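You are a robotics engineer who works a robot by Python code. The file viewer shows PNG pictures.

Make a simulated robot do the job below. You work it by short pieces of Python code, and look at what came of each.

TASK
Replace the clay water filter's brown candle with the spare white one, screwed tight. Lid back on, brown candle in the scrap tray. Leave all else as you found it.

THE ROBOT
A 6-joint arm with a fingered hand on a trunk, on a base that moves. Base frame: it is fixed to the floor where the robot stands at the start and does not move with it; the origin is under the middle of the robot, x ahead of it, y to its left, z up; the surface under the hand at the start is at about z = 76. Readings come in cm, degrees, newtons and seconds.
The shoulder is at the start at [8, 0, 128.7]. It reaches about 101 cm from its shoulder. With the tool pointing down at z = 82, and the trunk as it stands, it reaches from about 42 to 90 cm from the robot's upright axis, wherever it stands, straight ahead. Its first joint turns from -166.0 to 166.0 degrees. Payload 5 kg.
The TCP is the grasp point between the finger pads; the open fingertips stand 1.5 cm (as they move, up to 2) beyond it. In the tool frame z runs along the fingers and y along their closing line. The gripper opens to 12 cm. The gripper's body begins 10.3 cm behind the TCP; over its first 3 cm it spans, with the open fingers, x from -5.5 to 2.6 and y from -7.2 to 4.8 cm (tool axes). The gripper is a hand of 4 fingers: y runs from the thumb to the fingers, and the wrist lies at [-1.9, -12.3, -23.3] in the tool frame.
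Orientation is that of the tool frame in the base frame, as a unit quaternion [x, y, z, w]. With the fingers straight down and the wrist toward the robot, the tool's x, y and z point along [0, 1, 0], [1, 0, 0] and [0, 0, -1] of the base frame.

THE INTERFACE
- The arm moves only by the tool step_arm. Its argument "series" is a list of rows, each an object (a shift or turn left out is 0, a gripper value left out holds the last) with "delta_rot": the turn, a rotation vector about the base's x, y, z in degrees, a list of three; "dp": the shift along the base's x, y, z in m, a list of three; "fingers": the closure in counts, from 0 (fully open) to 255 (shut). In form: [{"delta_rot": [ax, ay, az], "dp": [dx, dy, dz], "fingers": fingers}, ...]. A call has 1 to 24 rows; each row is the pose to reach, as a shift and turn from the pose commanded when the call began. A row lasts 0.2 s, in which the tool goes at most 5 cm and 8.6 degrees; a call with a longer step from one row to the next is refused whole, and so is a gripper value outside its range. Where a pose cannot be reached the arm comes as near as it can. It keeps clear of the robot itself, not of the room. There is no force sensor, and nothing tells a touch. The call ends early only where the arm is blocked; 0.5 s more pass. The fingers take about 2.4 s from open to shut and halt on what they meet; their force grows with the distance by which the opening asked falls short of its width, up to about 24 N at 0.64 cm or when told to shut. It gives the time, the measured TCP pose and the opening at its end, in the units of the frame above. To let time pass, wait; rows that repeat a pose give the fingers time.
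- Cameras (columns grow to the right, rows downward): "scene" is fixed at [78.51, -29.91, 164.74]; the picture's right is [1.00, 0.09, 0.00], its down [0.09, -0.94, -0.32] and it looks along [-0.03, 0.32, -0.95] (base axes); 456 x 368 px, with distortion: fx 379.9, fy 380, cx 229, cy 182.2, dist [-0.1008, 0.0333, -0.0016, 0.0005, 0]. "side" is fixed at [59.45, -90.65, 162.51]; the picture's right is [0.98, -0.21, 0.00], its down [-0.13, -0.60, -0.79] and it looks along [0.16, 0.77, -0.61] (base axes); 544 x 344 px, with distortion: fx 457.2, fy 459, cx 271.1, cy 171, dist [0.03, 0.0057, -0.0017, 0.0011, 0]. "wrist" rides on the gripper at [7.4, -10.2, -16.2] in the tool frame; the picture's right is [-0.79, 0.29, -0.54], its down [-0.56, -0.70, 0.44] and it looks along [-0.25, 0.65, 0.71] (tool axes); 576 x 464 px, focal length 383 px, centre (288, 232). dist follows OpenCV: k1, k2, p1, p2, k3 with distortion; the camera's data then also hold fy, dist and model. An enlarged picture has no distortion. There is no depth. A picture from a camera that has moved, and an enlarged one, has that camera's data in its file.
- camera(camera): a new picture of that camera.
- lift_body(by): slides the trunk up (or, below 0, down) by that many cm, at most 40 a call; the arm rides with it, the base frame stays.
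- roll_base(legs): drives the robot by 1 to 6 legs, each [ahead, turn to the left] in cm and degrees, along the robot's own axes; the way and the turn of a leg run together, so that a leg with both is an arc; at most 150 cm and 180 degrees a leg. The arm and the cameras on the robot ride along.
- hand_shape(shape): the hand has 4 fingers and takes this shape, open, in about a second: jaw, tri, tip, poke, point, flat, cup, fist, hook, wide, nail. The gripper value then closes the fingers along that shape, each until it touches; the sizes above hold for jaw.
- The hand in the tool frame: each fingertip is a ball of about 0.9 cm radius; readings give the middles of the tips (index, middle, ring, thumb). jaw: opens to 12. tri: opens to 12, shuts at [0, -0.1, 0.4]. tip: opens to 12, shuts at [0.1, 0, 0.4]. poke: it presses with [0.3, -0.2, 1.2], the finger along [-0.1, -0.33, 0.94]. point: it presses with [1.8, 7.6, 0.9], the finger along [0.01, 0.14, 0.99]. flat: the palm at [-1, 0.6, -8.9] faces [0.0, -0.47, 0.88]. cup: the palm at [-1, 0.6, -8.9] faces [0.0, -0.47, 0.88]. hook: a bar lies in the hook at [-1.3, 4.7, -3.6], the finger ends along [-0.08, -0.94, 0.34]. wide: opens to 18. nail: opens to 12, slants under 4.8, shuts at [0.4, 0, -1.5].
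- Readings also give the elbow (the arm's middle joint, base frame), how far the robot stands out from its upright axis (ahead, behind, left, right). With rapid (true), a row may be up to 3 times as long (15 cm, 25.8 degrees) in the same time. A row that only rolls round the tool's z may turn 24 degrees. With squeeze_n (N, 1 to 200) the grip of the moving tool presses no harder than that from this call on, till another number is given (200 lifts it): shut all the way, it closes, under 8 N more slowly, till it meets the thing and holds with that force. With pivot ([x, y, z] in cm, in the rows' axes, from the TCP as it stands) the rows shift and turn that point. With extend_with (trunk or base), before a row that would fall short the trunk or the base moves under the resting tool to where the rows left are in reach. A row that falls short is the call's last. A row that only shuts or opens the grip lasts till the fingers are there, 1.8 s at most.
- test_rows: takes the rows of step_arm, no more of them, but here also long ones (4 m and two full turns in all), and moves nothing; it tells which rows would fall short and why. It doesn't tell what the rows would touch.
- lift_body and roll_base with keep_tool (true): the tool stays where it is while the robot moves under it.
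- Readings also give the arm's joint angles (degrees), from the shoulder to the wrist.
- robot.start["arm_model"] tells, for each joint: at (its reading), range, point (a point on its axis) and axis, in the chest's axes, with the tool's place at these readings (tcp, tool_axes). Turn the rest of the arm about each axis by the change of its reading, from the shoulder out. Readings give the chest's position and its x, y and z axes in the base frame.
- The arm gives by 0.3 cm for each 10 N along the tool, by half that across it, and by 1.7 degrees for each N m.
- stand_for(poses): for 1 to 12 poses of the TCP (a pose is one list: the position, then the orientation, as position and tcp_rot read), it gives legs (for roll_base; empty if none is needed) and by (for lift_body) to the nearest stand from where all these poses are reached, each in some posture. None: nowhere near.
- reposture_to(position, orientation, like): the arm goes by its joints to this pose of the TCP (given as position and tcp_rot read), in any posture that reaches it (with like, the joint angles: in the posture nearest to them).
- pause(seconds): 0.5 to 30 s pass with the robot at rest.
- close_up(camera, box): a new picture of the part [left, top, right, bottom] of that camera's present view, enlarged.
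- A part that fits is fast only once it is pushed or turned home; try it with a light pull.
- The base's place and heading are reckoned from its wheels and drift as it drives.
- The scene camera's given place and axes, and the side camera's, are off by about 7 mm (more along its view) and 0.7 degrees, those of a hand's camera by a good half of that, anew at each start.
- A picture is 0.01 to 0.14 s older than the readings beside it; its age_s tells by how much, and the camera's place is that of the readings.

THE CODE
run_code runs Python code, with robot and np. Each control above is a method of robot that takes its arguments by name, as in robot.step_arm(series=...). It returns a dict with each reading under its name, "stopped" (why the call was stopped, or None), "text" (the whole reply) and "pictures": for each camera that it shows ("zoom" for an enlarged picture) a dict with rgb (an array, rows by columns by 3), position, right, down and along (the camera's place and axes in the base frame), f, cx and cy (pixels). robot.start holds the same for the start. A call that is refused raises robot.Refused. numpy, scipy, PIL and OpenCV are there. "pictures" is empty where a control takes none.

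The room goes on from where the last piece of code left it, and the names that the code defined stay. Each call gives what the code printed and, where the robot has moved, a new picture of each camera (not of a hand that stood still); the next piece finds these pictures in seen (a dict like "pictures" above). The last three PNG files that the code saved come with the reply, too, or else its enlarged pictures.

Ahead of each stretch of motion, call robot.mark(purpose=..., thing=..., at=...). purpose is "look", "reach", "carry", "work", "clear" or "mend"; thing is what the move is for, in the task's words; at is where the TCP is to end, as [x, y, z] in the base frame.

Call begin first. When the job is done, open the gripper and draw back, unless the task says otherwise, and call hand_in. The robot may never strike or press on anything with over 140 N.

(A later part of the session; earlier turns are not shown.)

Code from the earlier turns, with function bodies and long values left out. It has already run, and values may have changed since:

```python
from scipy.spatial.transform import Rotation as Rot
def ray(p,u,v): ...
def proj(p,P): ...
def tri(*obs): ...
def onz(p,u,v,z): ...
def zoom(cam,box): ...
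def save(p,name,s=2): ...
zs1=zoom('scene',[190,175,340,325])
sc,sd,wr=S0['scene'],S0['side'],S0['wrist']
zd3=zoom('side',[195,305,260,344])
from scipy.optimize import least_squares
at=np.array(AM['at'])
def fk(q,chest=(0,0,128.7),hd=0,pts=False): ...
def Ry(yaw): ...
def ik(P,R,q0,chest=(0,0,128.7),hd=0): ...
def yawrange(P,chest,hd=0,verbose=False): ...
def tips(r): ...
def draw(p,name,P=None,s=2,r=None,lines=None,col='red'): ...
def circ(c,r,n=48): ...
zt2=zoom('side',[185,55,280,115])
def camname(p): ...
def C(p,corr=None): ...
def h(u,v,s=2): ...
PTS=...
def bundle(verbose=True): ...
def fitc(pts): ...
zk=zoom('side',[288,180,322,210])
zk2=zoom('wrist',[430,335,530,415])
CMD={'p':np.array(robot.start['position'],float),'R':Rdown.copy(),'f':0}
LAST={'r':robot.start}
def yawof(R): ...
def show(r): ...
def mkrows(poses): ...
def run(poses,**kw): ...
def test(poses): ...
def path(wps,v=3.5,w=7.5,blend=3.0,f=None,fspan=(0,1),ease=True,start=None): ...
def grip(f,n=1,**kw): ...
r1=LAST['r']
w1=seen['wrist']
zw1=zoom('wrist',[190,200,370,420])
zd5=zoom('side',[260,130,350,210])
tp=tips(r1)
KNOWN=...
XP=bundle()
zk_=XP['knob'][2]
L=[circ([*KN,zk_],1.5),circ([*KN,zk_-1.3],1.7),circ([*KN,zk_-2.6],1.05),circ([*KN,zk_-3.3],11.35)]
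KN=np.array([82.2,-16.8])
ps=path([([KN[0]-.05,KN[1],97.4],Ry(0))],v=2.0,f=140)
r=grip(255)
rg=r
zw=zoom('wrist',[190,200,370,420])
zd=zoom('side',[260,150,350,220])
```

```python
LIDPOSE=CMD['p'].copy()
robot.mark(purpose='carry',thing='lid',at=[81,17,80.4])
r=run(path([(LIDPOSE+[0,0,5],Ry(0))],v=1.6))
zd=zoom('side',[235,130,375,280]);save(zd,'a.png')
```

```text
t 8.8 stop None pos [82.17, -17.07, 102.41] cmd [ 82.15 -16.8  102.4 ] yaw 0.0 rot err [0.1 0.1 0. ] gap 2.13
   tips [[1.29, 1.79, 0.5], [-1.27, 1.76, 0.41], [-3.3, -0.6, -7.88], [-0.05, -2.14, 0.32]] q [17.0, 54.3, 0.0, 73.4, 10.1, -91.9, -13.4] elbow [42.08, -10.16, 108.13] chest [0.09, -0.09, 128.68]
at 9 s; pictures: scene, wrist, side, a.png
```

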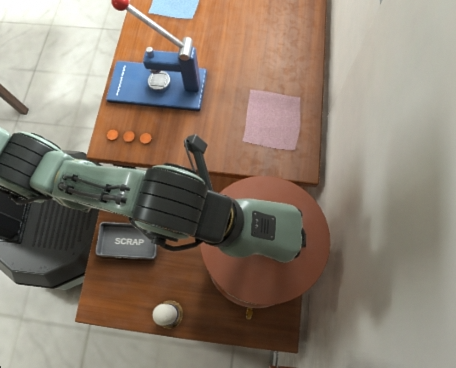

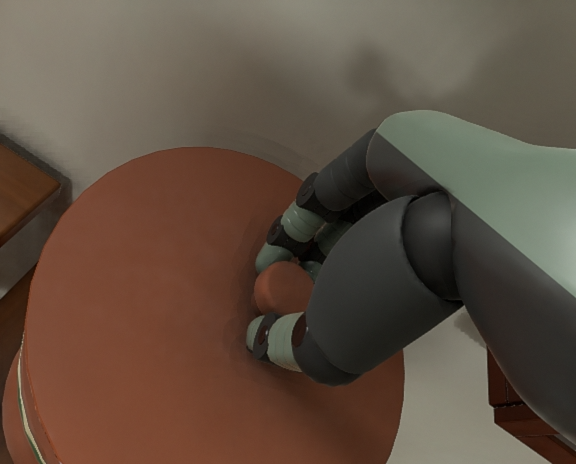

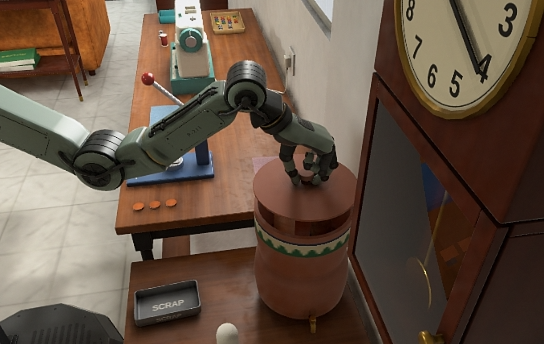

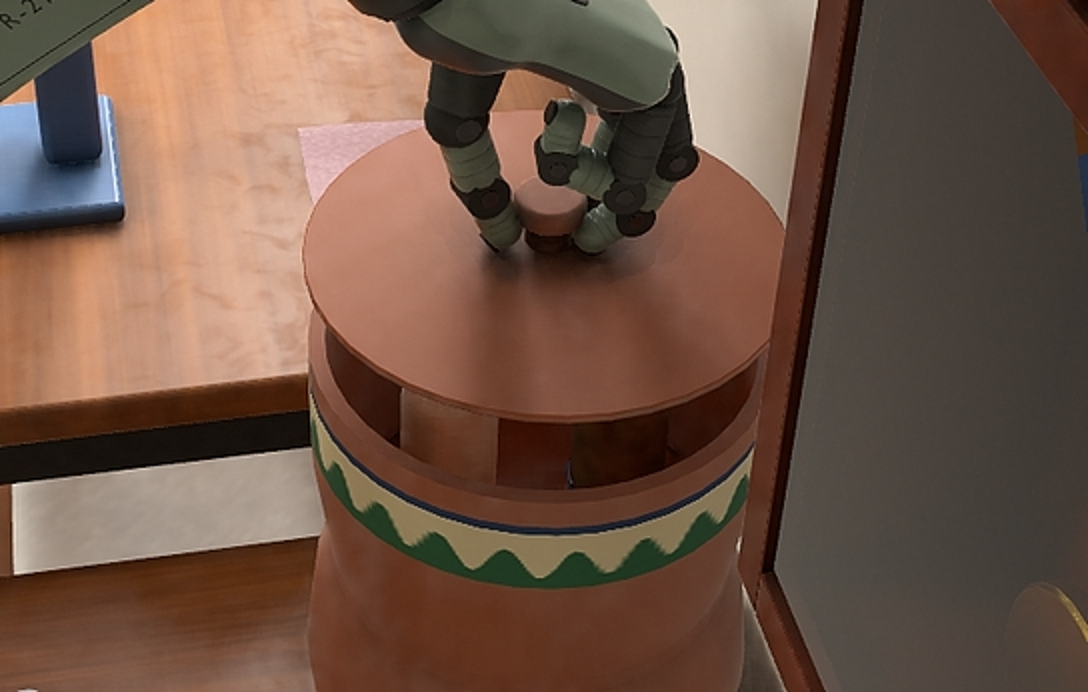

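```python
PARK=np.array([81.,17.])
ps=path([([81.3,11,102.6],Ry(0)),([81,17,96],Ry(0)),([81,17,81.3],Ry(0))],v=3.5,blend=3)
print(len(ps));test(ps)
r=run(ps)
zp=zoom('scene',[190,175,340,325]);save(zp,'a.png')
zd=zoom('side',[235,130,375,280]);save(zd,'b.png')
```

```text
16
every row is in reach
fingertips at the last pose, as now bent (base frame): [[82.9, 18.0, 80.9], [82.9, 15.6, 81.0], [80.6, 13.5, 89.2], [78.9, 16.8, 81.1]]
t 13.2 stop None pos [81.3, 16.92, 81.23] cmd [81.  17.  81.3] yaw 0.0 rot err [0.1 0.1 0. ] gap 2.09
   tips [[1.18, 1.94, 0.58], [-1.16, 1.8, 0.46], [-3.3, -0.6, -7.88], [-0.05, -2.14, 0.32]] q [-13.8, 39.5, 0.0, 65.4, -8.8, -69.0, 14.3] elbow [36.08, 7.09, 99.74] chest [0.12, 0.15, 128.7]
at 13 s; pictures: scene, wrist, side, a.png, b.png
```

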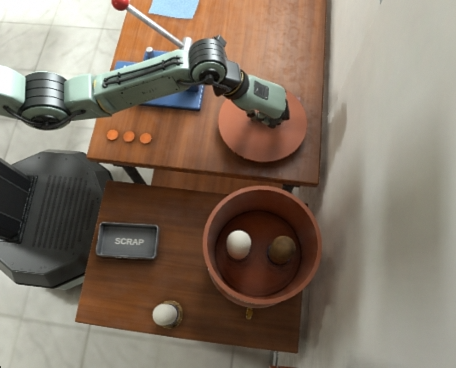

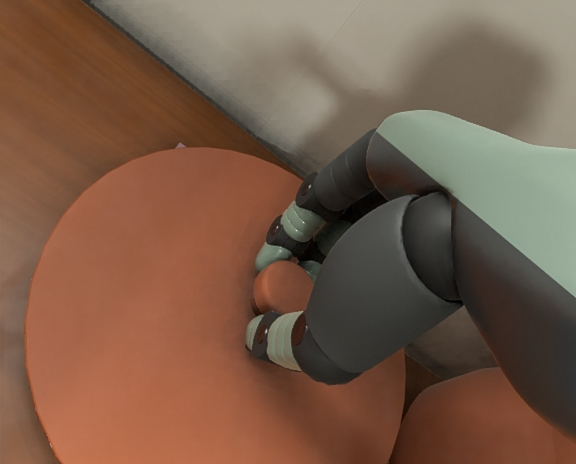

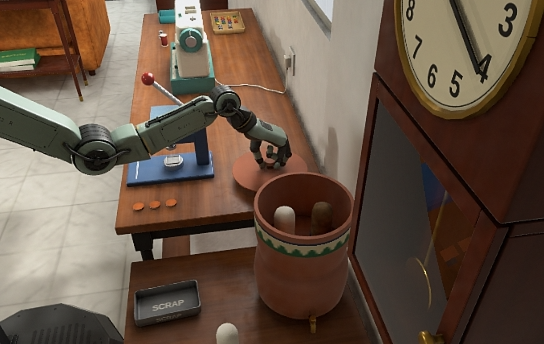

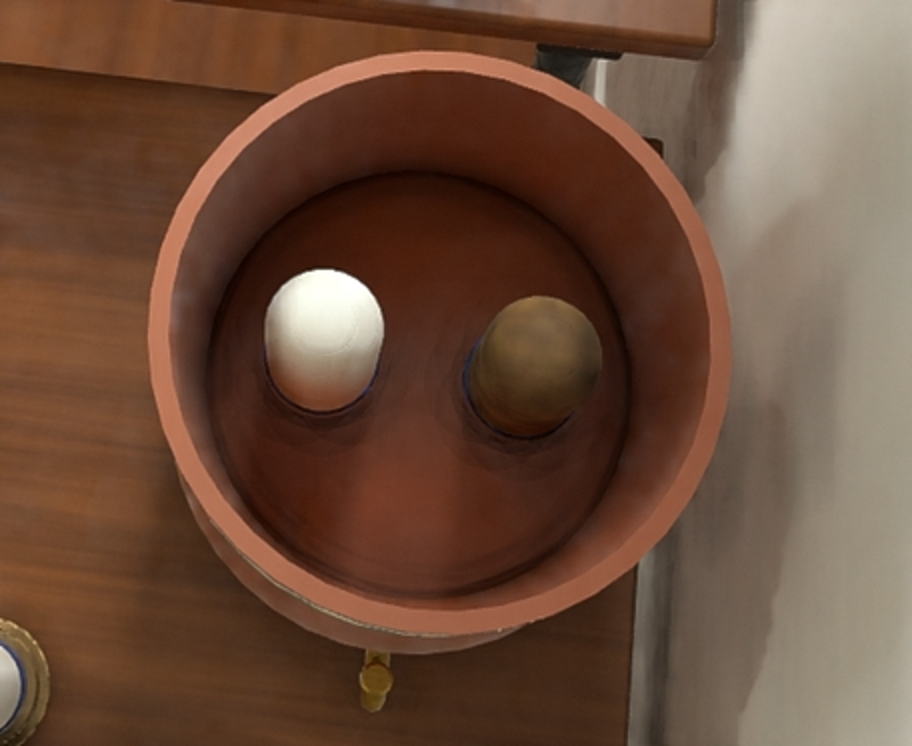

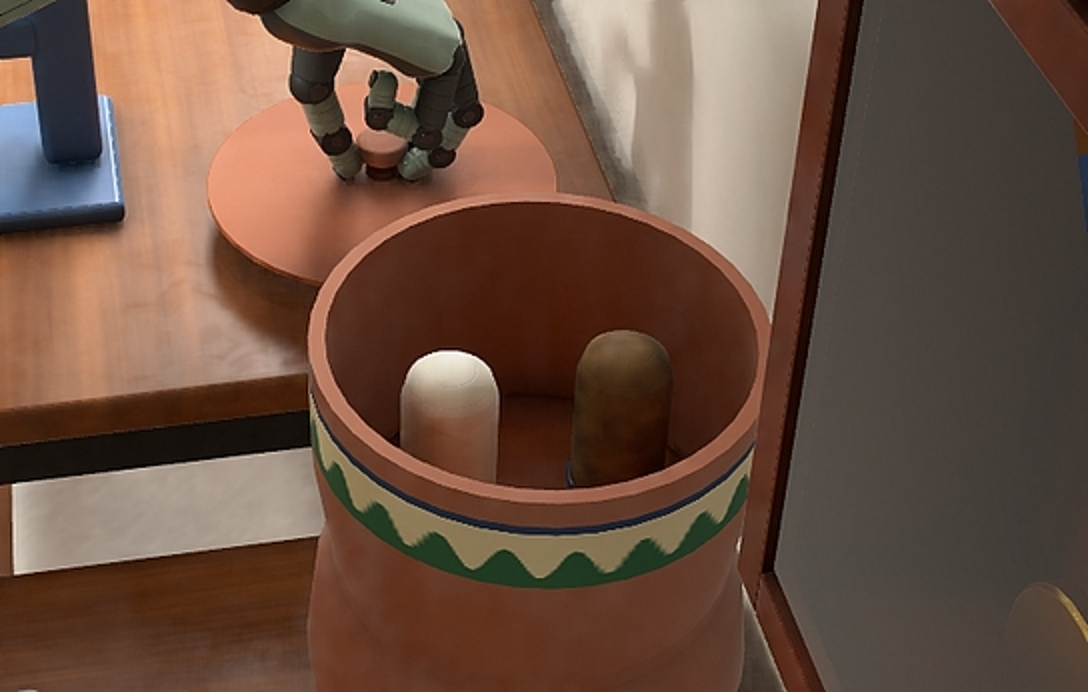

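```python
zpot_s=zp;zpot_d=zd
zc_s=zoom('scene',[222,222,302,272]);zc_d=zoom('side',[268,195,340,243])
save(zc_s,'a.png');save(zc_d,'b.png')
for z in (94,94.5,95):
    print(z,'outer',fitc([onz(C(zp),*h(u,v),z) for u,v in [(148,335),(440,51),(731,350),(440,634),(235,128),(660,158),(636,567),(205,505)]]),
     'inner',fitc([onz(C(zp),*h(u,v),z) for u,v in [(169,340),(440,70),(711,350),(440,609),(250,140),(630,156),(622,547)]]),
     'side outer',fitc([onz(C(zd),*h(u,v),z) for u,v in [(308,335),(545,192),(545,503),(370,236),(715,245)]]),
     'side inner',fitc([onz(C(zd),*h(u,v),z) for u,v in [(326,335),(545,201),(545,489),(756,345)]]))
for z in (76,78,80,82):
    print(z,'floor',fitc([onz(C(zp),*h(u,v),z) for u,v in [(208,380),(420,172),(630,385),(570,237),(270,235),(570,535)]]),onz(C(zd),*h(535,395),z))
```

```text
94 outer (array([ 82.19, -16.69]), np.float64(11.3)) inner (array([ 82.17, -16.69]), np.float64(10.49)) side outer (array([ 82.52, -15.83]), np.float64(11.35)) side inner (array([ 82.41, -15.78]), np.float64(10.44))
94.5 outer (array([ 82.16, -16.78]), np.float64(11.22)) inner (array([ 82.13, -16.77]), np.float64(10.41)) side outer (array([ 82.35, -16.37]), np.float64(11.27)) side inner (array([ 82.25, -16.32]), np.float64(10.36))
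95 outer (array([ 82.13, -16.87]), np.float64(11.14)) inner (array([ 82.1 , -16.87]), np.float64(10.34)) side outer (array([ 82.19, -16.92]), np.float64(11.18)) side inner (array([ 82.08, -16.86]), np.float64(10.28))
76 floor (array([ 82.46, -15.87]), np.float64(10.12)) [86.67 -1.54 76.  ]
78 floor (array([ 82.35, -16.17]), np.float64(9.89)) [86.04 -3.58 78.  ]
80 floor (array([ 82.26, -16.48]), np.float64(9.66)) [85.42 -5.63 80.  ]
82 floor (array([ 82.16, -16.78]), np.float64(9.44)) [84.79 -7.67 82.  ]
at 13 s; pictures: a.png, b.png
```

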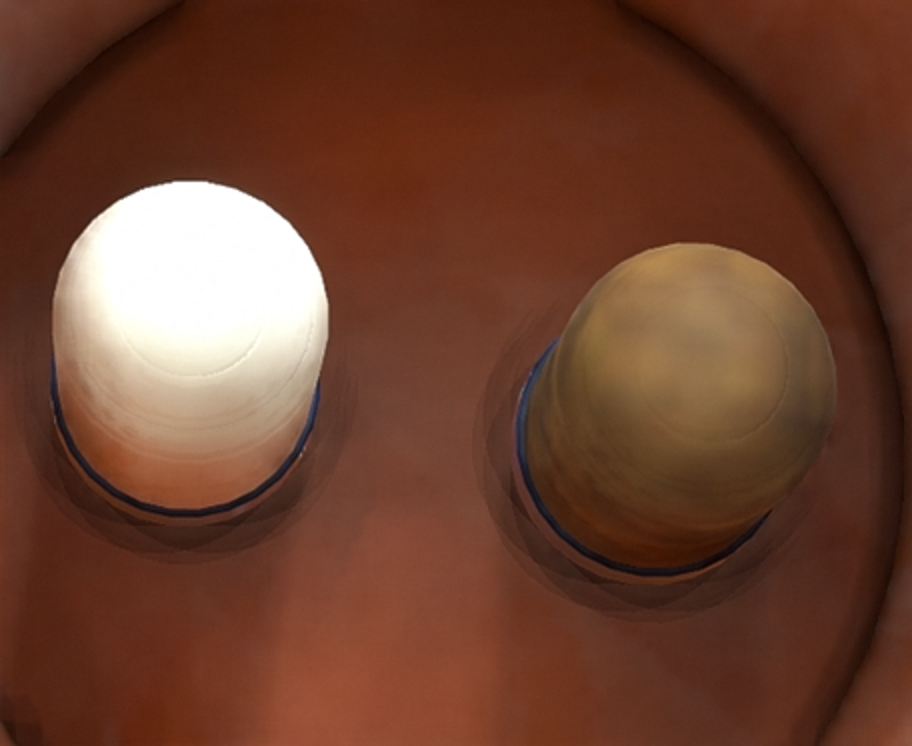

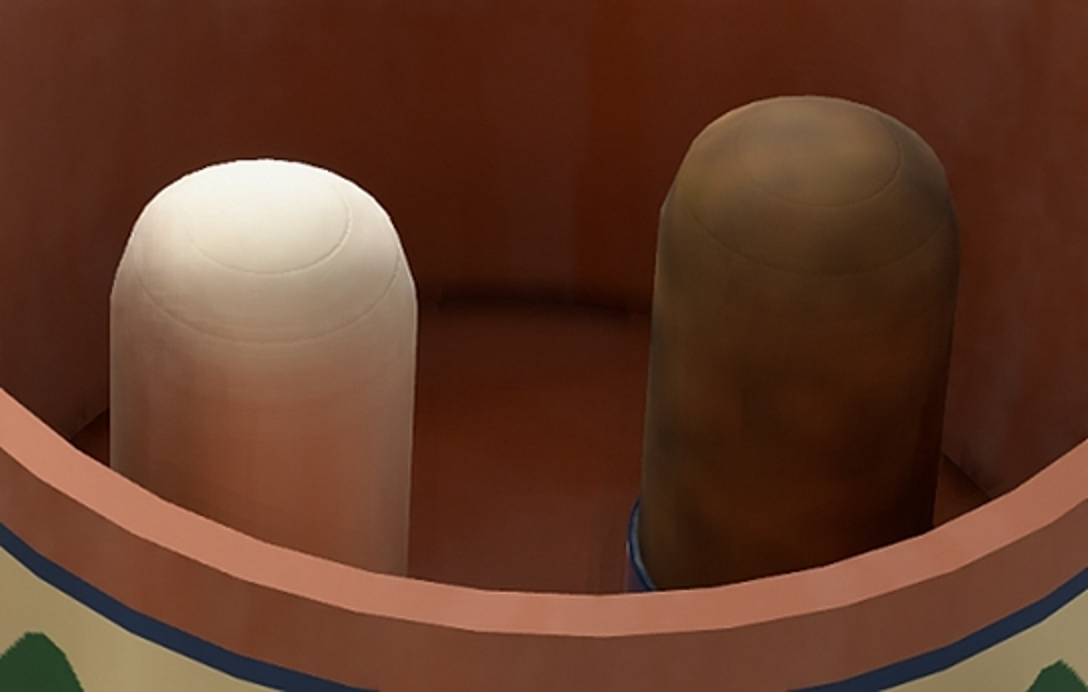

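```python
print('brown',tri((C(zc_s),*h(714,363)),(C(zc_d),*h(820,156))),'white',tri((C(zc_s),*h(192,301)),(C(zc_d),*h(267,222))))
for z in (82,82.5,83,83.5):
    print(z,fitc([onz(C(zc_s),*h(u,v),z) for u,v in [(556,340),(519,415),(530,500),(580,555),(650,576),(720,559),(768,516)]]),fitc([onz(C(zc_s),*h(u,v),z) for u,v in [(51,370),(70,455),(130,508),(190,517),(260,495),(305,445),(320,385)]]), onz(C(zc_d),*h(629,535),z))
# widths
for p,a,b in ((zc_d,(657,250),(959,250)),(zc_d,(110,310),(417,310)),(zd3,(352,530),(722,500))):
    o,d1=ray(C(p),*h(*a));o,d2=ray(C(p),*h(*b));print(np.linalg.norm(d1-d2))
print(np.linalg.norm(np.array([86.5,-17,89.5])-C(sd)['position']),np.linalg.norm(np.array([77.5,-17,89.5])-C(sd)['position']),np.linalg.norm(np.array([61.6,-32.1,74])-C(sd)['position']))
r=run(path([([81,17,80.2],Ry(0))],v=.6))
```

```text
brown (array([ 86.58, -16.96,  93.18]), [0.0, 0.0]) white (array([ 77.76, -16.69,  93.26]), [0.01, 0.01])
82 (array([ 86.76, -16.61]), np.float64(2.6)) (array([ 77.7 , -16.27]), np.float64(2.62)) [ 84.93 -13.7   82.  ]
82.5 (array([ 86.7 , -16.68]), np.float64(2.59)) (array([ 77.71, -16.34]), np.float64(2.6)) [ 84.78 -14.17  82.5 ]
83 (array([ 86.65, -16.76]), np.float64(2.57)) (array([ 77.7 , -16.42]), np.float64(2.59)) [ 84.62 -14.65  83.  ]
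83.5 (array([ 86.6 , -16.84]), np.float64(2.56)) (array([ 77.71, -16.5 ]), np.float64(2.57)) [ 84.46 -15.12  83.5 ]
0.04495910502145053
0.046190207143523086
0.04506864239810937
106.49794908716694 104.59100224076795 105.59485670032593
t 14.3 stop None pos [81.17, 16.79, 80.26] cmd [81.  17.  80.2] yaw 0.0 rot err [0.1 0.1 0. ] gap 2.1
   tips [[1.18, 1.94, 0.58], [-1.18, 1.71, 0.34], [-3.3, -0.6, -7.88], [0.07, -2.17, 0.28]] q [-13.8, 39.1, 0.0, 64.4, -8.9, -67.6, 14.5] elbow [35.96, 6.89, 99.45] chest [0.12, 0.17, 128.7]
at 14 s; pictures: scene, wrist, side
```

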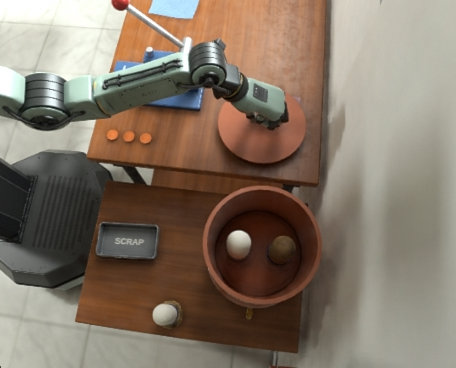

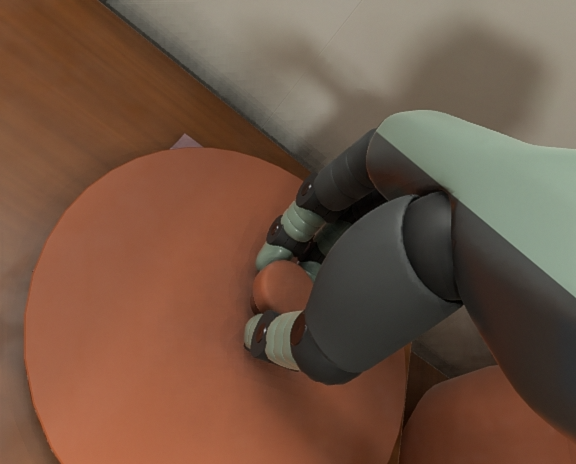

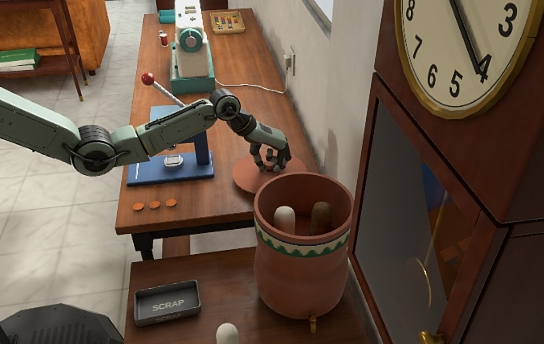

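```python
wa=seen['wrist']
r=run(path([([81,17,79.4],Ry(0))],v=.5))
wb=robot.camera(camera='wrist')['pictures']['wrist']
d=np.abs(wa['rgb'].astype(int)-wb['rgb'].astype(int)).sum(2);save(np.clip(d*3,0,255).astype(np.uint8),'a.png')
zd=zoom('side',[220,130,310,200]);draw(C(zd),'b.png',tips(r),r=.9,lines=[circ([81.1,16.9,76],10.1),circ([81.1,16.9,77],11.3)])
```

```text
t 15.9 stop None pos [81.15, 16.72, 79.53] cmd [81.  17.  79.4] yaw 0.0 rot err [0.2 0.  0. ] gap 2.03
   tips [[1.18, 1.94, 0.58], [-1.18, 1.71, 0.34], [-3.3, -0.6, -7.88], [0.07, -2.17, 0.28]] q [-13.6, 38.8, 0.0, 63.6, -8.8, -66.3, 14.6] elbow [35.71, 6.7, 99.33] chest [0.09, 0.15, 128.7]
at 16 s; pictures: scene, wrist, side, a.png, b.png
```

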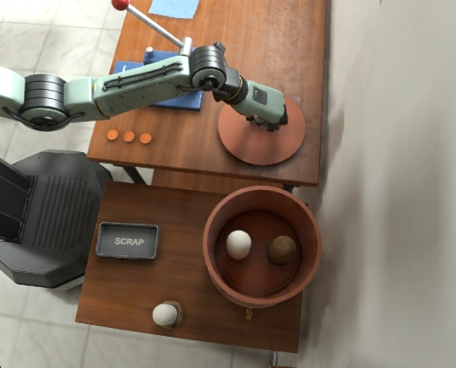

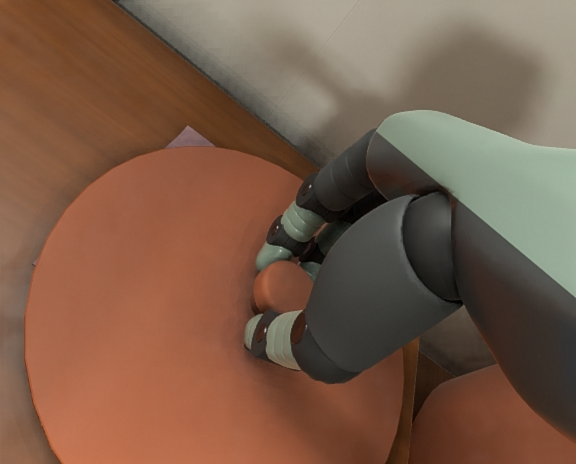

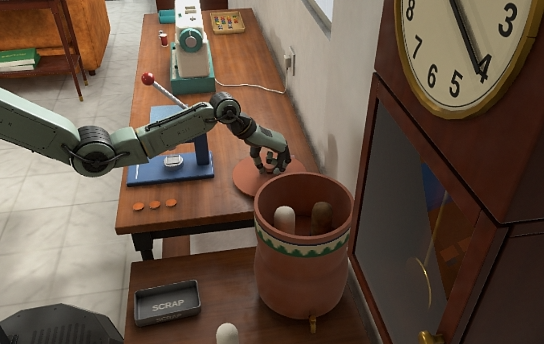

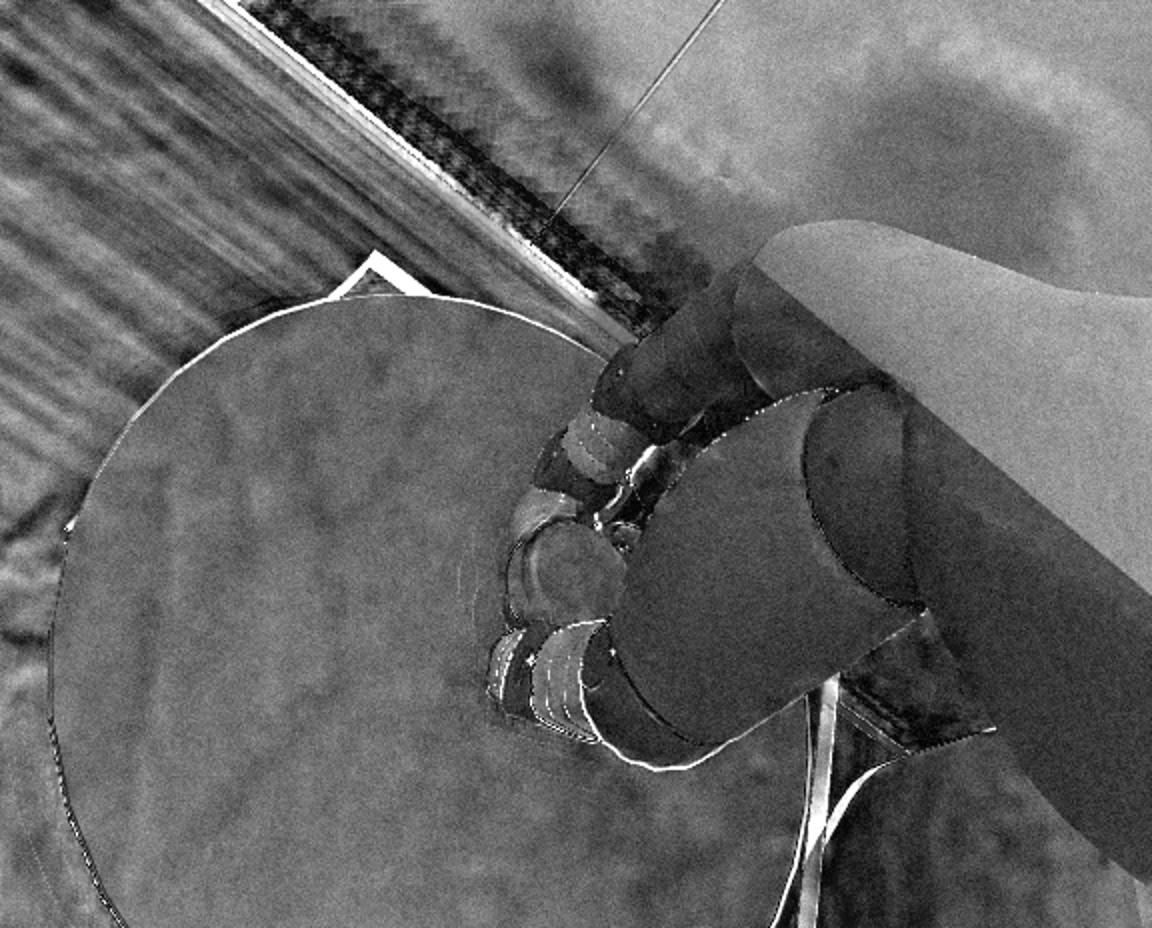

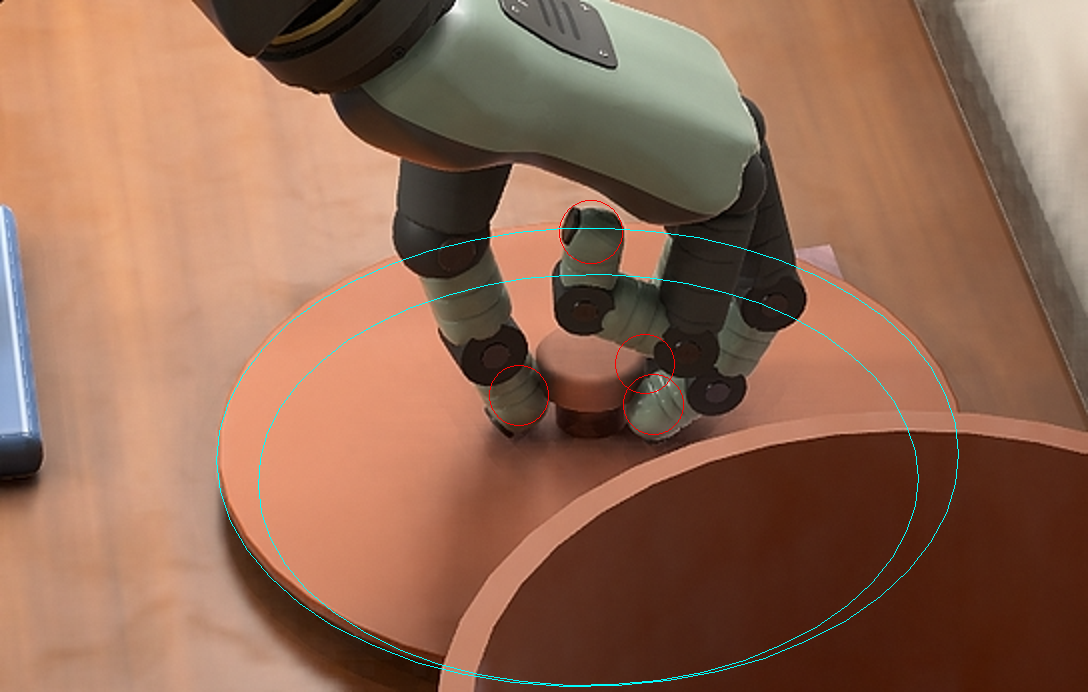

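```python
def totool(p,uv,r,x):
    o,d=ray(C(p),*uv);R=Rot.from_quat(r['tcp_rot']).as_matrix();o=R.T@(o-np.array(r['position']));d=R.T@d
    return (o+d*(x-o[0])/d[0]).round(2)
zg=zoom('side',[260,150,350,220])
print('gap7: mid DIP,PIP',totool(zd5,h(800,340),r1,-2.05),totool(zd5,h(852,225),r1,-2.1),'ring PIP,DIP',totool(zd5,h(722,315),r1,-4.3),totool(zd5,h(583,302),r1,-4.2),'thumb',totool(zd5,h(350,328),r1,-1.05),totool(zd5,h(358,185),r1,-1.3))
print('  index DIP PIP',totool(zw1,h(607,15),r1,2.05),totool(w1,h(635,345),r1,2.1),'thumb',totool(zw1,h(433,750),r1,1.05),totool(zw1,h(640,620),r1,1.3))
print('gap2.4: mid DIP,PIP',totool(zg,h(728,450),rg,-2.1),totool(zg,h(822,328),rg,-2.15),'ring',totool(zg,h(745,410),rg,-4.3),totool(zg,h(595,397),rg,-4.2),'thumb',totool(zg,h(412,410),rg,-1.05),totool(zg,h(377,268),rg,-1.3))
rn=LAST['r']
print('gap2.0: index',totool(wb,(274,232),rn,2.1),totool(wb,(307,188),rn,2.15),'mid',totool(zd,h(717,394),rn,-2.1),totool(zd,h(775,303),rn,-2.15))
s0=robot.start
print('open jaw: ring DIP PIP',totool(zt2,h(870,444),s0,-4.5),totool(zt2,h(839,314),s0,-4.6),'index',totool(zt2,h(785,372),s0,-.15),totool(zt2,h(730,258),s0,-.2),'thumb',totool(zt2,h(233,412),s0,-1.05),totool(zt2,h(277,237),s0,-1.3))
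print('   index wrist',totool(wr,h(596,386),s0,1.7),totool(wr,h(643,345),s0,1.75))
# candle profile
for nm,(u,v) in (('ring1 front',(822,206)),('ring2 front',(820,273))):
    o,d=ray(C(zc_d),*h(u,v))
    for rr in (1.25,2.1,2.2): 
        t=np.linspace(90,120,3001);P=o+t[:,None]*d;k=np.argmax(np.hypot(P[:,0]-86.58,P[:,1]+16.93)<rr);print(nm,rr,P[k].round(2))
BR=np.array([86.58,-16.94]);WH=np.array([77.75,-16.68]);POT=np.array([82.14,-16.83])
L=[circ([*BR,93.2],1.25),circ([*BR,92.3],2.12),circ([*BR,91.1],2.42),circ([*BR,83.6],2.42),circ([*BR,83.6],2.56),circ([*POT,81.7],9.45),circ([*POT,94.9],10.33)]
draw(C(zc_d),'a.png',lines=L);draw(C(zc_s),'b.png',lines=L)
zw=zoom('wrist',[0,0,576,464])
print('wall',[onz(C(wb),u,v,76) for u,v in [(113,0),(310,168)]])
zq=zoom('side',[290,0,544,344]);save(zq,'c.png')
```

```text
gap7: mid DIP,PIP [-2.05  5.82 -0.87] [-2.1   6.8  -4.17] ring PIP,DIP [-4.3   2.96 -3.76] [-4.2  -0.37 -4.59] thumb [-1.05 -5.06 -2.24] [-1.3  -4.98 -6.53]
  index DIP PIP [ 2.05  5.31 -0.87] [ 2.1   5.69 -3.76] thumb [ 1.05 -5.22 -1.89] [ 1.3  -4.9  -5.64]
gap2.4: mid DIP,PIP [-2.1   3.47 -0.68] [-2.15  5.33 -3.82] ring [-4.3   2.96 -3.74] [-4.2  -0.3  -4.59] thumb [-1.05 -3.35 -2.18] [-1.3  -4.26 -6.41]
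gap2.0: index [ 2.1   3.14 -0.38] [ 2.15  4.93 -2.9 ] mid [-2.1   3.44 -0.48] [-2.15  5.15 -3.62]
open jaw: ring DIP PIP [-4.5   7.18 -1.9 ] [-4.6   6.56 -5.06] index [-0.15  6.11 -1.51] [-0.2   4.98 -4.39] thumb [-1.05 -6.   -2.38] [-1.3  -4.73 -6.43]
   index wrist [ 1.7   6.59 -0.86] [ 1.75  6.32 -3.42]
ring1 front 1.25 [ 86.24 -18.13  93.24]
ring1 front 2.1 [ 85.94 -18.93  94.01]
ring1 front 2.2 [ 85.91 -19.02  94.1 ]
ring2 front 1.25 [ 86.3  -18.14  91.83]
ring2 front 2.1 [ 86.   -18.95  92.62]
ring2 front 2.2 [ 85.97 -19.04  92.71]
wall [array([97.52, 36.25, 76.  ]), array([95.84, 16.93, 76.  ])]
at 16 s; pictures: a.png, b.png, c.png
```

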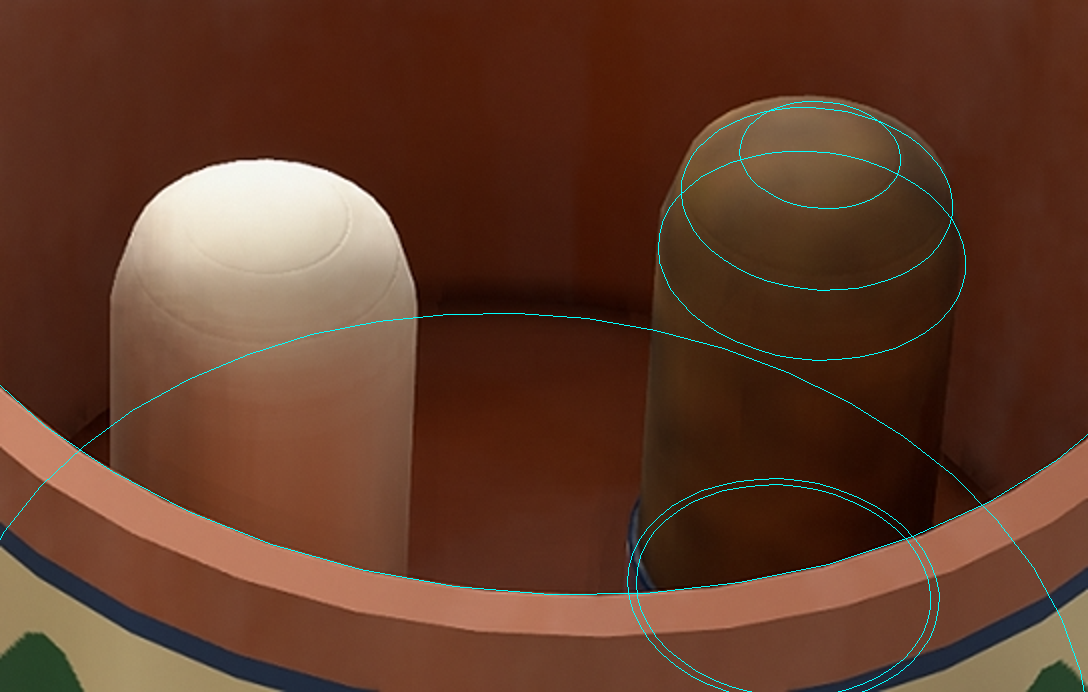

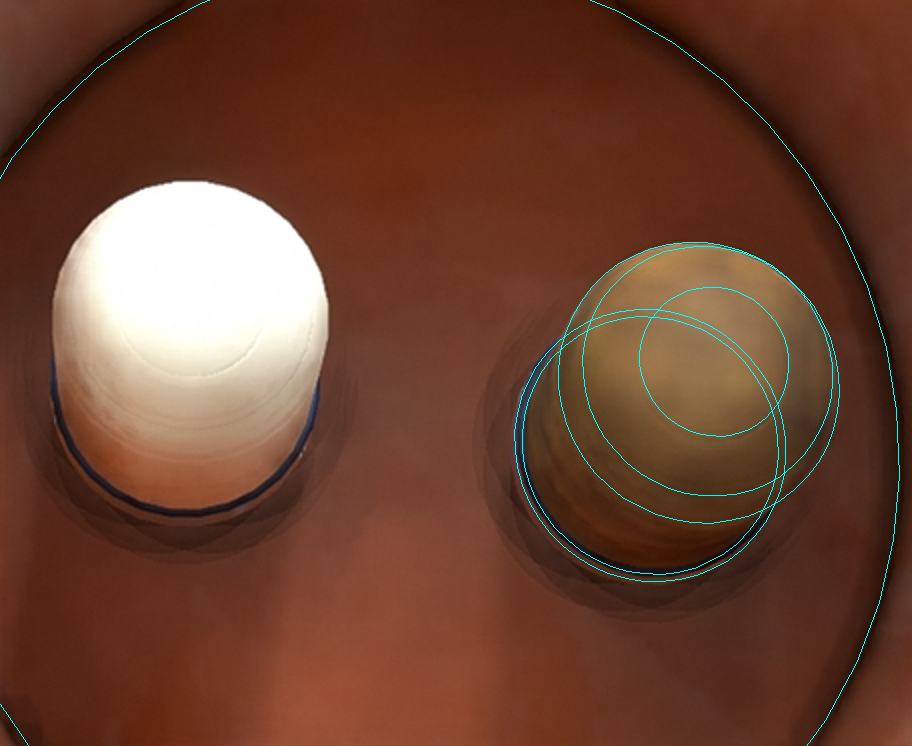

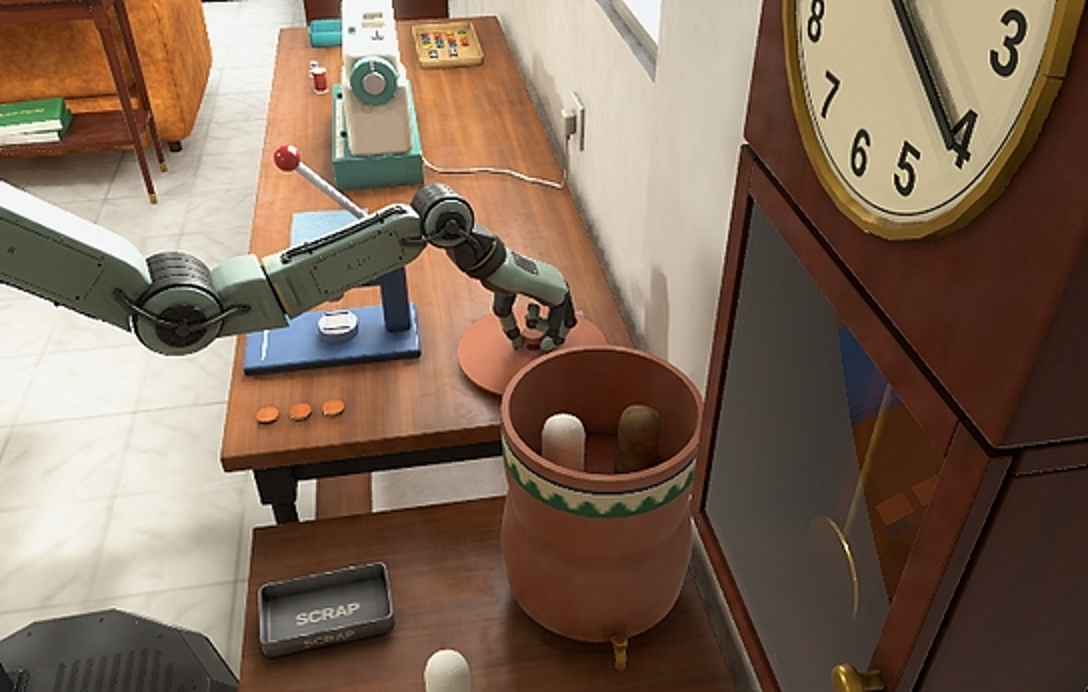

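```python
BR=np.array([86.55,-16.89]);WH=np.array([77.75,-16.66]);POT=np.array([82.14,-16.83])
def handpts(yf,yt):
    """spheres (tool frame) for finger tip y=yf, thumb tip y=-yt"""
    s=(yf-1.95)/(4.33-1.95);u=(yt-2.4)/(4.47-2.4)
    li=lambda a,b,s:np.array(a)+(np.array(b)-np.array(a))*s
    ch={'mid':([-1.12,yf,.47],li([-1.12,3.5,-.65],[-1.12,5.82,-.87],s),li([-1.12,5.33,-3.82],[-1.12,6.8,-4.17],s),[-1.1,3.3,-9]),
        'idx':([1.1,yf,.52],li([1.1,3.25,-.45],[1.1,5.35,-.87],s),li([1.1,5.0,-3.0],[1.1,5.75,-3.76],s),[1.1,3,-8]),
        'th':([0,-yt,.35],li([0,-3.35,-2.18],[0,-5.1,-2.2],u),li([0,-4.26,-6.4],[0,-4.98,-6.5],u)),
        'ring':([-3.3,-.8,-6.5],[-3.3,-.35,-4.59],[-3.3,2.96,-3.75],[-3.3,3,-8])}
    out={}
    for k,c in ch.items():
        c=np.array(c,float);P=np.vstack([np.linspace(a,b,8) for a,b in zip(c,c[1:])])
        rad=np.full(len(P),.92)
        if k=='th': rad=np.r_[np.linspace(.92,1.1,8),np.linspace(1.1,1.4,8)]
        out[k]=(P,rad)
    return out
prof=np.array([[2.38,82],[2.38,91.6],[2.3,92.1],[2.1,92.6],[1.25,93.24],[0,93.5]])
profd=np.vstack([np.linspace(a,b,30) for a,b in zip(prof,prof[1:])])
def dcand(P,ax,dz=0):
    rr=np.hypot(*(P[:,:2]-ax).T);z=P[:,2]-dz
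    d=np.min(np.hypot(rr[:,None]-profd[:,0],z[:,None]-profd[:,1]),1)
    return np.where(z<91.6,rr-2.38,d)
def dwall(P):
    rr=np.hypot(*(P[:,:2]-POT).T);z=P[:,2]
    Rw=10.33-(94.9-z)*(.88/13.2)
    return np.where(z<=94.9,Rw-rr,np.hypot(np.maximum(0,np.maximum(10.33-rr,rr-11.2)),z-94.9))
def Rg(th,al,be):
    # al: top of hand toward thumb side; be: top of hand toward ring side
    return Ry(th)@Rot.from_rotvec(np.radians([-al,be,0])).as_matrix()
print(Rg(0,10,0)@[0,0,-1],Rg(0,0,10)@[0,0,-1])
def gripgeom(al,be,zf):
    """offset of TCP from candle axis (yaw 0), with mean finger tip height zf, and tip y"""
    R=Rg(0,al,be)
    def f(x):
        H=handpts(x[3],x[3]+.12);T=np.array([H[k][0][0] for k in('mid','idx','th')])@R.T+x[:3]
        return np.r_[dcand(T,np.zeros(2))-.85,T[:2,2].mean()-zf]
    s=least_squares(f,[0,0,zf+.5,3.1]);return s.x
def clear(th,al,be,g,op,dz=0):
    R=Rg(th,al,be);P0=np.r_[BR,0]+Rot.from_euler('z',th,degrees=True).apply(g[:3])+[0,0,dz]
    H=handpts(g[3]+op,g[3]+.12+op);P=np.vstack([v[0] for v in H.values()])@R.T+P0;rad=np.concatenate([v[1] for v in H.values()])
    Pr=H['ring'][0]@R.T+P0
    return (dwall(P)-rad).min(),(dcand(P,WH)-rad).min(),(dcand(Pr,BR)-.92).min(),P0,R
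ths=np.arange(-100,41,10)
print('th',ths)
for al,be in ((0,0),(8,0),(12,0),(16,0),(8,10),(12,10),(16,10),(12,18)):
    g=gripgeom(al,be,91.6)
    print(al,be,g.round(2))
    print('  wall closed',np.round([clear(t,al,be,g,0)[0] for t in ths],1))
    print('  wall open  ',np.round([clear(t,al,be,g,.4)[0] for t in ths],1),'white',round(min(clear(t,al,be,g,.4)[1] for t in ths),1),'ring',round(clear(0,al,be,g,0)[2],1))
    for cz in (128.7,120):
        ok=[];q=at
        for t in ths:
            *_,P0,R=clear(t,al,be,g,0);q,e=ik(P0,R,[17,55,0,50,-t*-.3,-80,-t*.8],np.array([0.05,.1,cz]));ok.append(int(q[3]) if e<.05 else -1)
        print('  reach',cz,ok)
```

```text
[-0.17364818  0.          0.98480775] [ 0.         -0.17364818  0.98480775]
th [-100  -90  -80  -70  -60  -50  -40  -30  -20  -10    0   10   20   30
   40]
0 0 [-3.00e-02  1.00e-02  9.21e+01  3.07e+00]
  wall closed [ 2.3  1.8  1.3  0.9  0.5  0.2  0.  -0.2 -0.3 -0.5 -0.5 -0.6 -0.6 -0.5
 -0.3]
  wall open   [ 2.3  1.7  1.2  0.8  0.4  0.1 -0.1 -0.3 -0.5 -0.6 -0.8 -0.8 -0.8 -0.7
 -0.5] white 1.7 ring 2.9
  reach 128.7 [-1, -1, -1, 32, 43, 50, 54, 57, 58, 56, 54, 49, 41, 28, -1]
  reach 120 [-1, -1, 22, 40, 49, 55, 59, 61, 62, 61, 58, 54, 47, 37, -1]
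8 0 [-0.1   0.   91.66  3.09]
  wall closed [ 1.9  2.2  1.7  1.3  1.   0.7  0.5  0.4  0.3  0.1  0.  -0.  -0.   0.1
  0.2]
  wall open   [ 1.8  2.1  1.7  1.3  0.9  0.6  0.4  0.3  0.  -0.1 -0.3 -0.3 -0.3 -0.2
 -0. ] white 1.0 ring 2.5
  reach 128.7 [-1, -1, -1, 38, 50, 58, 63, 66, 67, 66, 63, 58, 51, 40, -1]
  reach 120 [-1, -1, 29, 46, 56, 63, 68, 71, 72, 71, 68, 64, 57, 47, 32]
12 0 [-0.13 -0.   91.43  3.13]
  wall closed [1.5 2.1 2.  1.6 1.3 1.  0.8 0.7 0.6 0.4 0.3 0.2 0.2 0.3 0.5]
  wall open   [ 1.3  1.9  1.9  1.5  1.1  0.9  0.7  0.5  0.3  0.1  0.  -0.   0.   0.1
  0.2] white 0.6 ring 2.4
  reach 128.7 [-1, -1, -1, 39, 52, 60, 66, 69, 70, 70, 67, 62, 54, 43, 20]
  reach 120 [-1, -1, 30, 48, 59, 66, 71, 74, 75, 75, 72, 67, 61, 51, 36]
16 0 [-1.60e-01 -1.00e-02  9.12e+01  3.18e+00]
  wall closed [1.  1.5 2.1 1.8 1.5 1.2 1.  0.9 0.9 0.7 0.6 0.5 0.5 0.6 0.7]
  wall open   [0.9 1.4 1.9 1.6 1.2 1.  0.8 0.7 0.6 0.4 0.3 0.2 0.2 0.3 0.5] white 0.2 ring 2.2
  reach 128.7 [-1, -1, -1, 40, 54, 62, 68, 72, 73, 73, 70, 65, 57, 46, 24]
  reach 120 [-1, -1, 31, 49, 61, 69, 74, 77, 79, 78, 75, 71, 64, 54, 39]
8 10 [-1.000e-01 -3.000e-02  9.166e+01  3.090e+00]
  wall closed [ 2.4  2.6  2.2  1.7  1.4  1.1  0.8  0.5  0.2 -0.  -0.2 -0.2 -0.3 -0.2
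 -0.1]
  wall open   [ 2.2  2.4  2.   1.6  1.2  0.9  0.6  0.3  0.  -0.2 -0.4 -0.5 -0.5 -0.4
 -0.3] white 1.0 ring 2.5
  reach 128.7 [-1, 26, 45, 55, 62, 66, 69, 69, 68, 64, 58, 49, 36, -1, -1]
  reach 120 [-1, 38, 52, 61, 67, 71, 74, 74, 73, 69, 64, 56, 45, 24, -1]
12 10 [-0.13 -0.   91.43  3.12]
  wall closed [1.9 2.5 2.2 1.9 1.6 1.3 1.1 0.8 0.5 0.3 0.1 0.1 0.  0.1 0.2]
  wall open   [ 1.7  2.4  2.   1.6  1.3  1.   0.8  0.6  0.3  0.  -0.1 -0.2 -0.2 -0.2
 -0.1] white 0.6 ring 2.3
  reach 128.7 [-1, 19, 44, 55, 63, 68, 71, 72, 71, 68, 62, 54, 41, -1, -1]
  reach 120 [-1, 36, 52, 62, 69, 74, 77, 77, 76, 73, 68, 60, 50, 32, -1]
16 10 [-1.60e-01  3.00e-02  9.12e+01  3.17e+00]
  wall closed [1.4 2.  2.3 2.  1.6 1.4 1.2 1.1 0.8 0.6 0.4 0.3 0.3 0.3 0.4]
  wall open   [1.2 1.9 2.1 1.7 1.4 1.1 0.9 0.8 0.5 0.3 0.1 0.1 0.  0.1 0.2] white 0.2 ring 2.1
  reach 128.7 [-1, -1, 42, 55, 64, 70, 73, 74, 74, 71, 65, 57, 45, 20, -1]
  reach 120 [-1, 34, 51, 62, 70, 76, 79, 80, 79, 76, 71, 64, 54, 38, -1]
12 18 [-1.300e-01 -1.000e-02  9.143e+01  3.120e+00]
  wall closed [ 2.2  2.8  2.4  2.   1.7  1.4  1.2  0.8  0.4  0.1 -0.1 -0.2 -0.3 -0.3
 -0.2]
  wall open   [ 2.   2.7  2.2  1.8  1.4  1.2  0.9  0.5  0.2 -0.1 -0.3 -0.4 -0.4 -0.4
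 -0.4] white 0.5 ring 2.2
  reach 128.7 [-1, 43, 55, 64, 70, 73, 74, 73, 70, 65, 57, 45, 20, -1, -1]
  reach 120 [34, 51, 62, 70, 75, 79, 80, 79, 76, 71, 64, 53, 37, -1, -1]
at 16 s; pictures: none, as the robot has not moved
```

```python
AL,BE=12,13
G=gripgeom(AL,BE,91.4);print(G)
def gp(th,dz=0,ax=None,g=None):
    g=G if g is None else g; ax=BR if ax is None else ax
    return np.r_[ax,0]+Rot.from_euler('z',th,degrees=True).apply(g[:3])+[0,0,dz],Rg(th,AL,BE)
for t in (-90,-84,-80,-50,-20,-16):
  for dz in (0,7):
    P,R=gp(t,dz);q,e=ik(P,R,[17,55,0,50,-t*-.3,-80,-t*.8],np.array([0.05,.1,128.7]))
    print(t,dz,'cam',(P+R@[7.4,-10.2,-16.2]).round(1),'wrist',(P+R@[-1.9,-12.3,-23.3]).round(1),q.round(0),round(e,2),np.round(clear(t,AL,BE,G,.45,dz)[:3],2))
print('low table far edge',onz(C(zs1),*h(635,580),64.2),onz(C(zs1),*h(628,740),64.2))
P,R=gp(-82,7)
ps=path([([81,17,86],Ry(0)),([82,8,101],Rg(-25,4,4)),(P,R)],v=3.5,w=7.5,blend=3)
print(len(ps));test(ps)
for p_,R_,_ in ps: print(p_.round(1),(p_+R_@[7.4,-10.2,-16.2]).round(1))
```

```text
[-1.20483973e-01  3.11760121e-02  9.12292710e+01  3.12695790e+00]
-90 0 cam [ 90.4  -3.3 106.2] wrist [ 79.8   0.  110.5] [  0.  61.   0.  32. -49. -82.  97.] 0.0 [2.41 2.41 2.05]
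-90 7 cam [ 90.4  -3.3 113.2] wrist [ 79.8   0.  117.5] [  0.  62.   0.  42. -49. -90.  88.] 0.0 [4.09 7.71 8.06]
-84 0 cam [ 89.   -2.9 106.2] wrist [ 78.1  -0.8 110.5] [  1.  56.   0.  43. -47. -81.  88.] 0.0 [2.21 2.35 2.05]
-84 7 cam [ 89.   -2.9 113.2] wrist [ 78.1  -0.8 117.5] [  1.  58.   0.  51. -47. -88.  81.] 0.0 [4.28 7.57 8.06]
-80 0 cam [ 88.   -2.8 106.2] wrist [ 77.   -1.4 110.5] [  1.  53.   0.  49. -46. -80.  82.] 0.0 [2.03 2.29 2.05]
-80 7 cam [ 88.   -2.8 113.2] wrist [ 77.   -1.4 117.5] [  1.  56.   0.  55. -45. -87.  76.] 0.0 [4.18 7.36 8.06]
-50 0 cam [ 80.8  -4.  106.2] wrist [ 70.5  -8.3 110.5] [  8.  42.   0.  70. -25. -68.  47.] 0.0 [1.   2.79 2.05]
-50 7 cam [ 80.8  -4.  113.2] wrist [ 70.5  -8.3 117.5] [  8.  46.   0.  75. -23. -76.  43.] 0.0 [3.68 5.85 8.06]
-20 0 cam [ 75.1  -8.6 106.2] wrist [ 68.4 -17.4 110.5] [ 16.  42.   0.  71.   7. -63.   8.] 0.0 [0.17 0.75 2.05]
-20 7 cam [ 75.1  -8.6 113.2] wrist [ 68.4 -17.4 117.5] [ 16.  46.   0.  76.   7. -71.   9.] 0.0 [3.37 4.78 8.06]
-16 0 cam [ 74.5  -9.4 106.2] wrist [ 68.4 -18.7 110.5] [ 17.  42.   0.  70.  12. -63.   3.] 0.0 [0.06 0.61 2.05]
-16 7 cam [ 74.5  -9.4 113.2] wrist [ 68.4 -18.7 117.5] [ 17.  46.   0.  75.  11. -72.   5.] 0.0 [3.32 4.7  8.06]
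low table far edge [ 94.99 -23.73  64.2 ] [ 94.84 -31.64  64.2 ]
16
every row is in reach
fingertips at the last pose, as now bent (base frame): [[88.1, -18.7, 98.5], [85.8, -18.9, 98.0], [81.4, -15.6, 104.9], [86.5, -14.8, 97.6]]
[81.  17.  81.1] [70.8 24.4 97.3]
[81.  16.8 84.6] [ 70.8  24.3 100.8]
[81.1 15.8 87.8] [ 71.2  23.7 104. ]
[81.3 14.1 90.8] [ 71.8  22.6 106.9]
[81.5 12.3 93.8] [ 72.5  21.4 109.8]
[81.7 10.5 96.8] [ 73.3  20.2 112.8]
[82.   8.6 99.5] [ 74.1  18.9 115.5]
[ 82.4   6.  100.7] [ 75.3  17.1 116.5]
[ 82.9   2.9 100.4] [ 76.9  14.8 116. ]
[ 83.5  -0.3 100.1] [ 78.7  12.4 115.5]
[84.1 -3.5 99.7] [ 80.5   9.7 114.9]
[84.7 -6.7 99.4] [ 82.4   7.  114.5]
[85.3 -9.9 99. ] [ 84.3   4.  114. ]
[ 85.9 -13.1  98.6] [ 86.2   0.9 113.6]
[ 86.4 -15.6  98.4] [ 87.8  -1.7 113.3]
[ 86.6 -16.8  98.2] [ 88.5  -2.9 113.2]
at 16 s; pictures: scene, wrist, side
```

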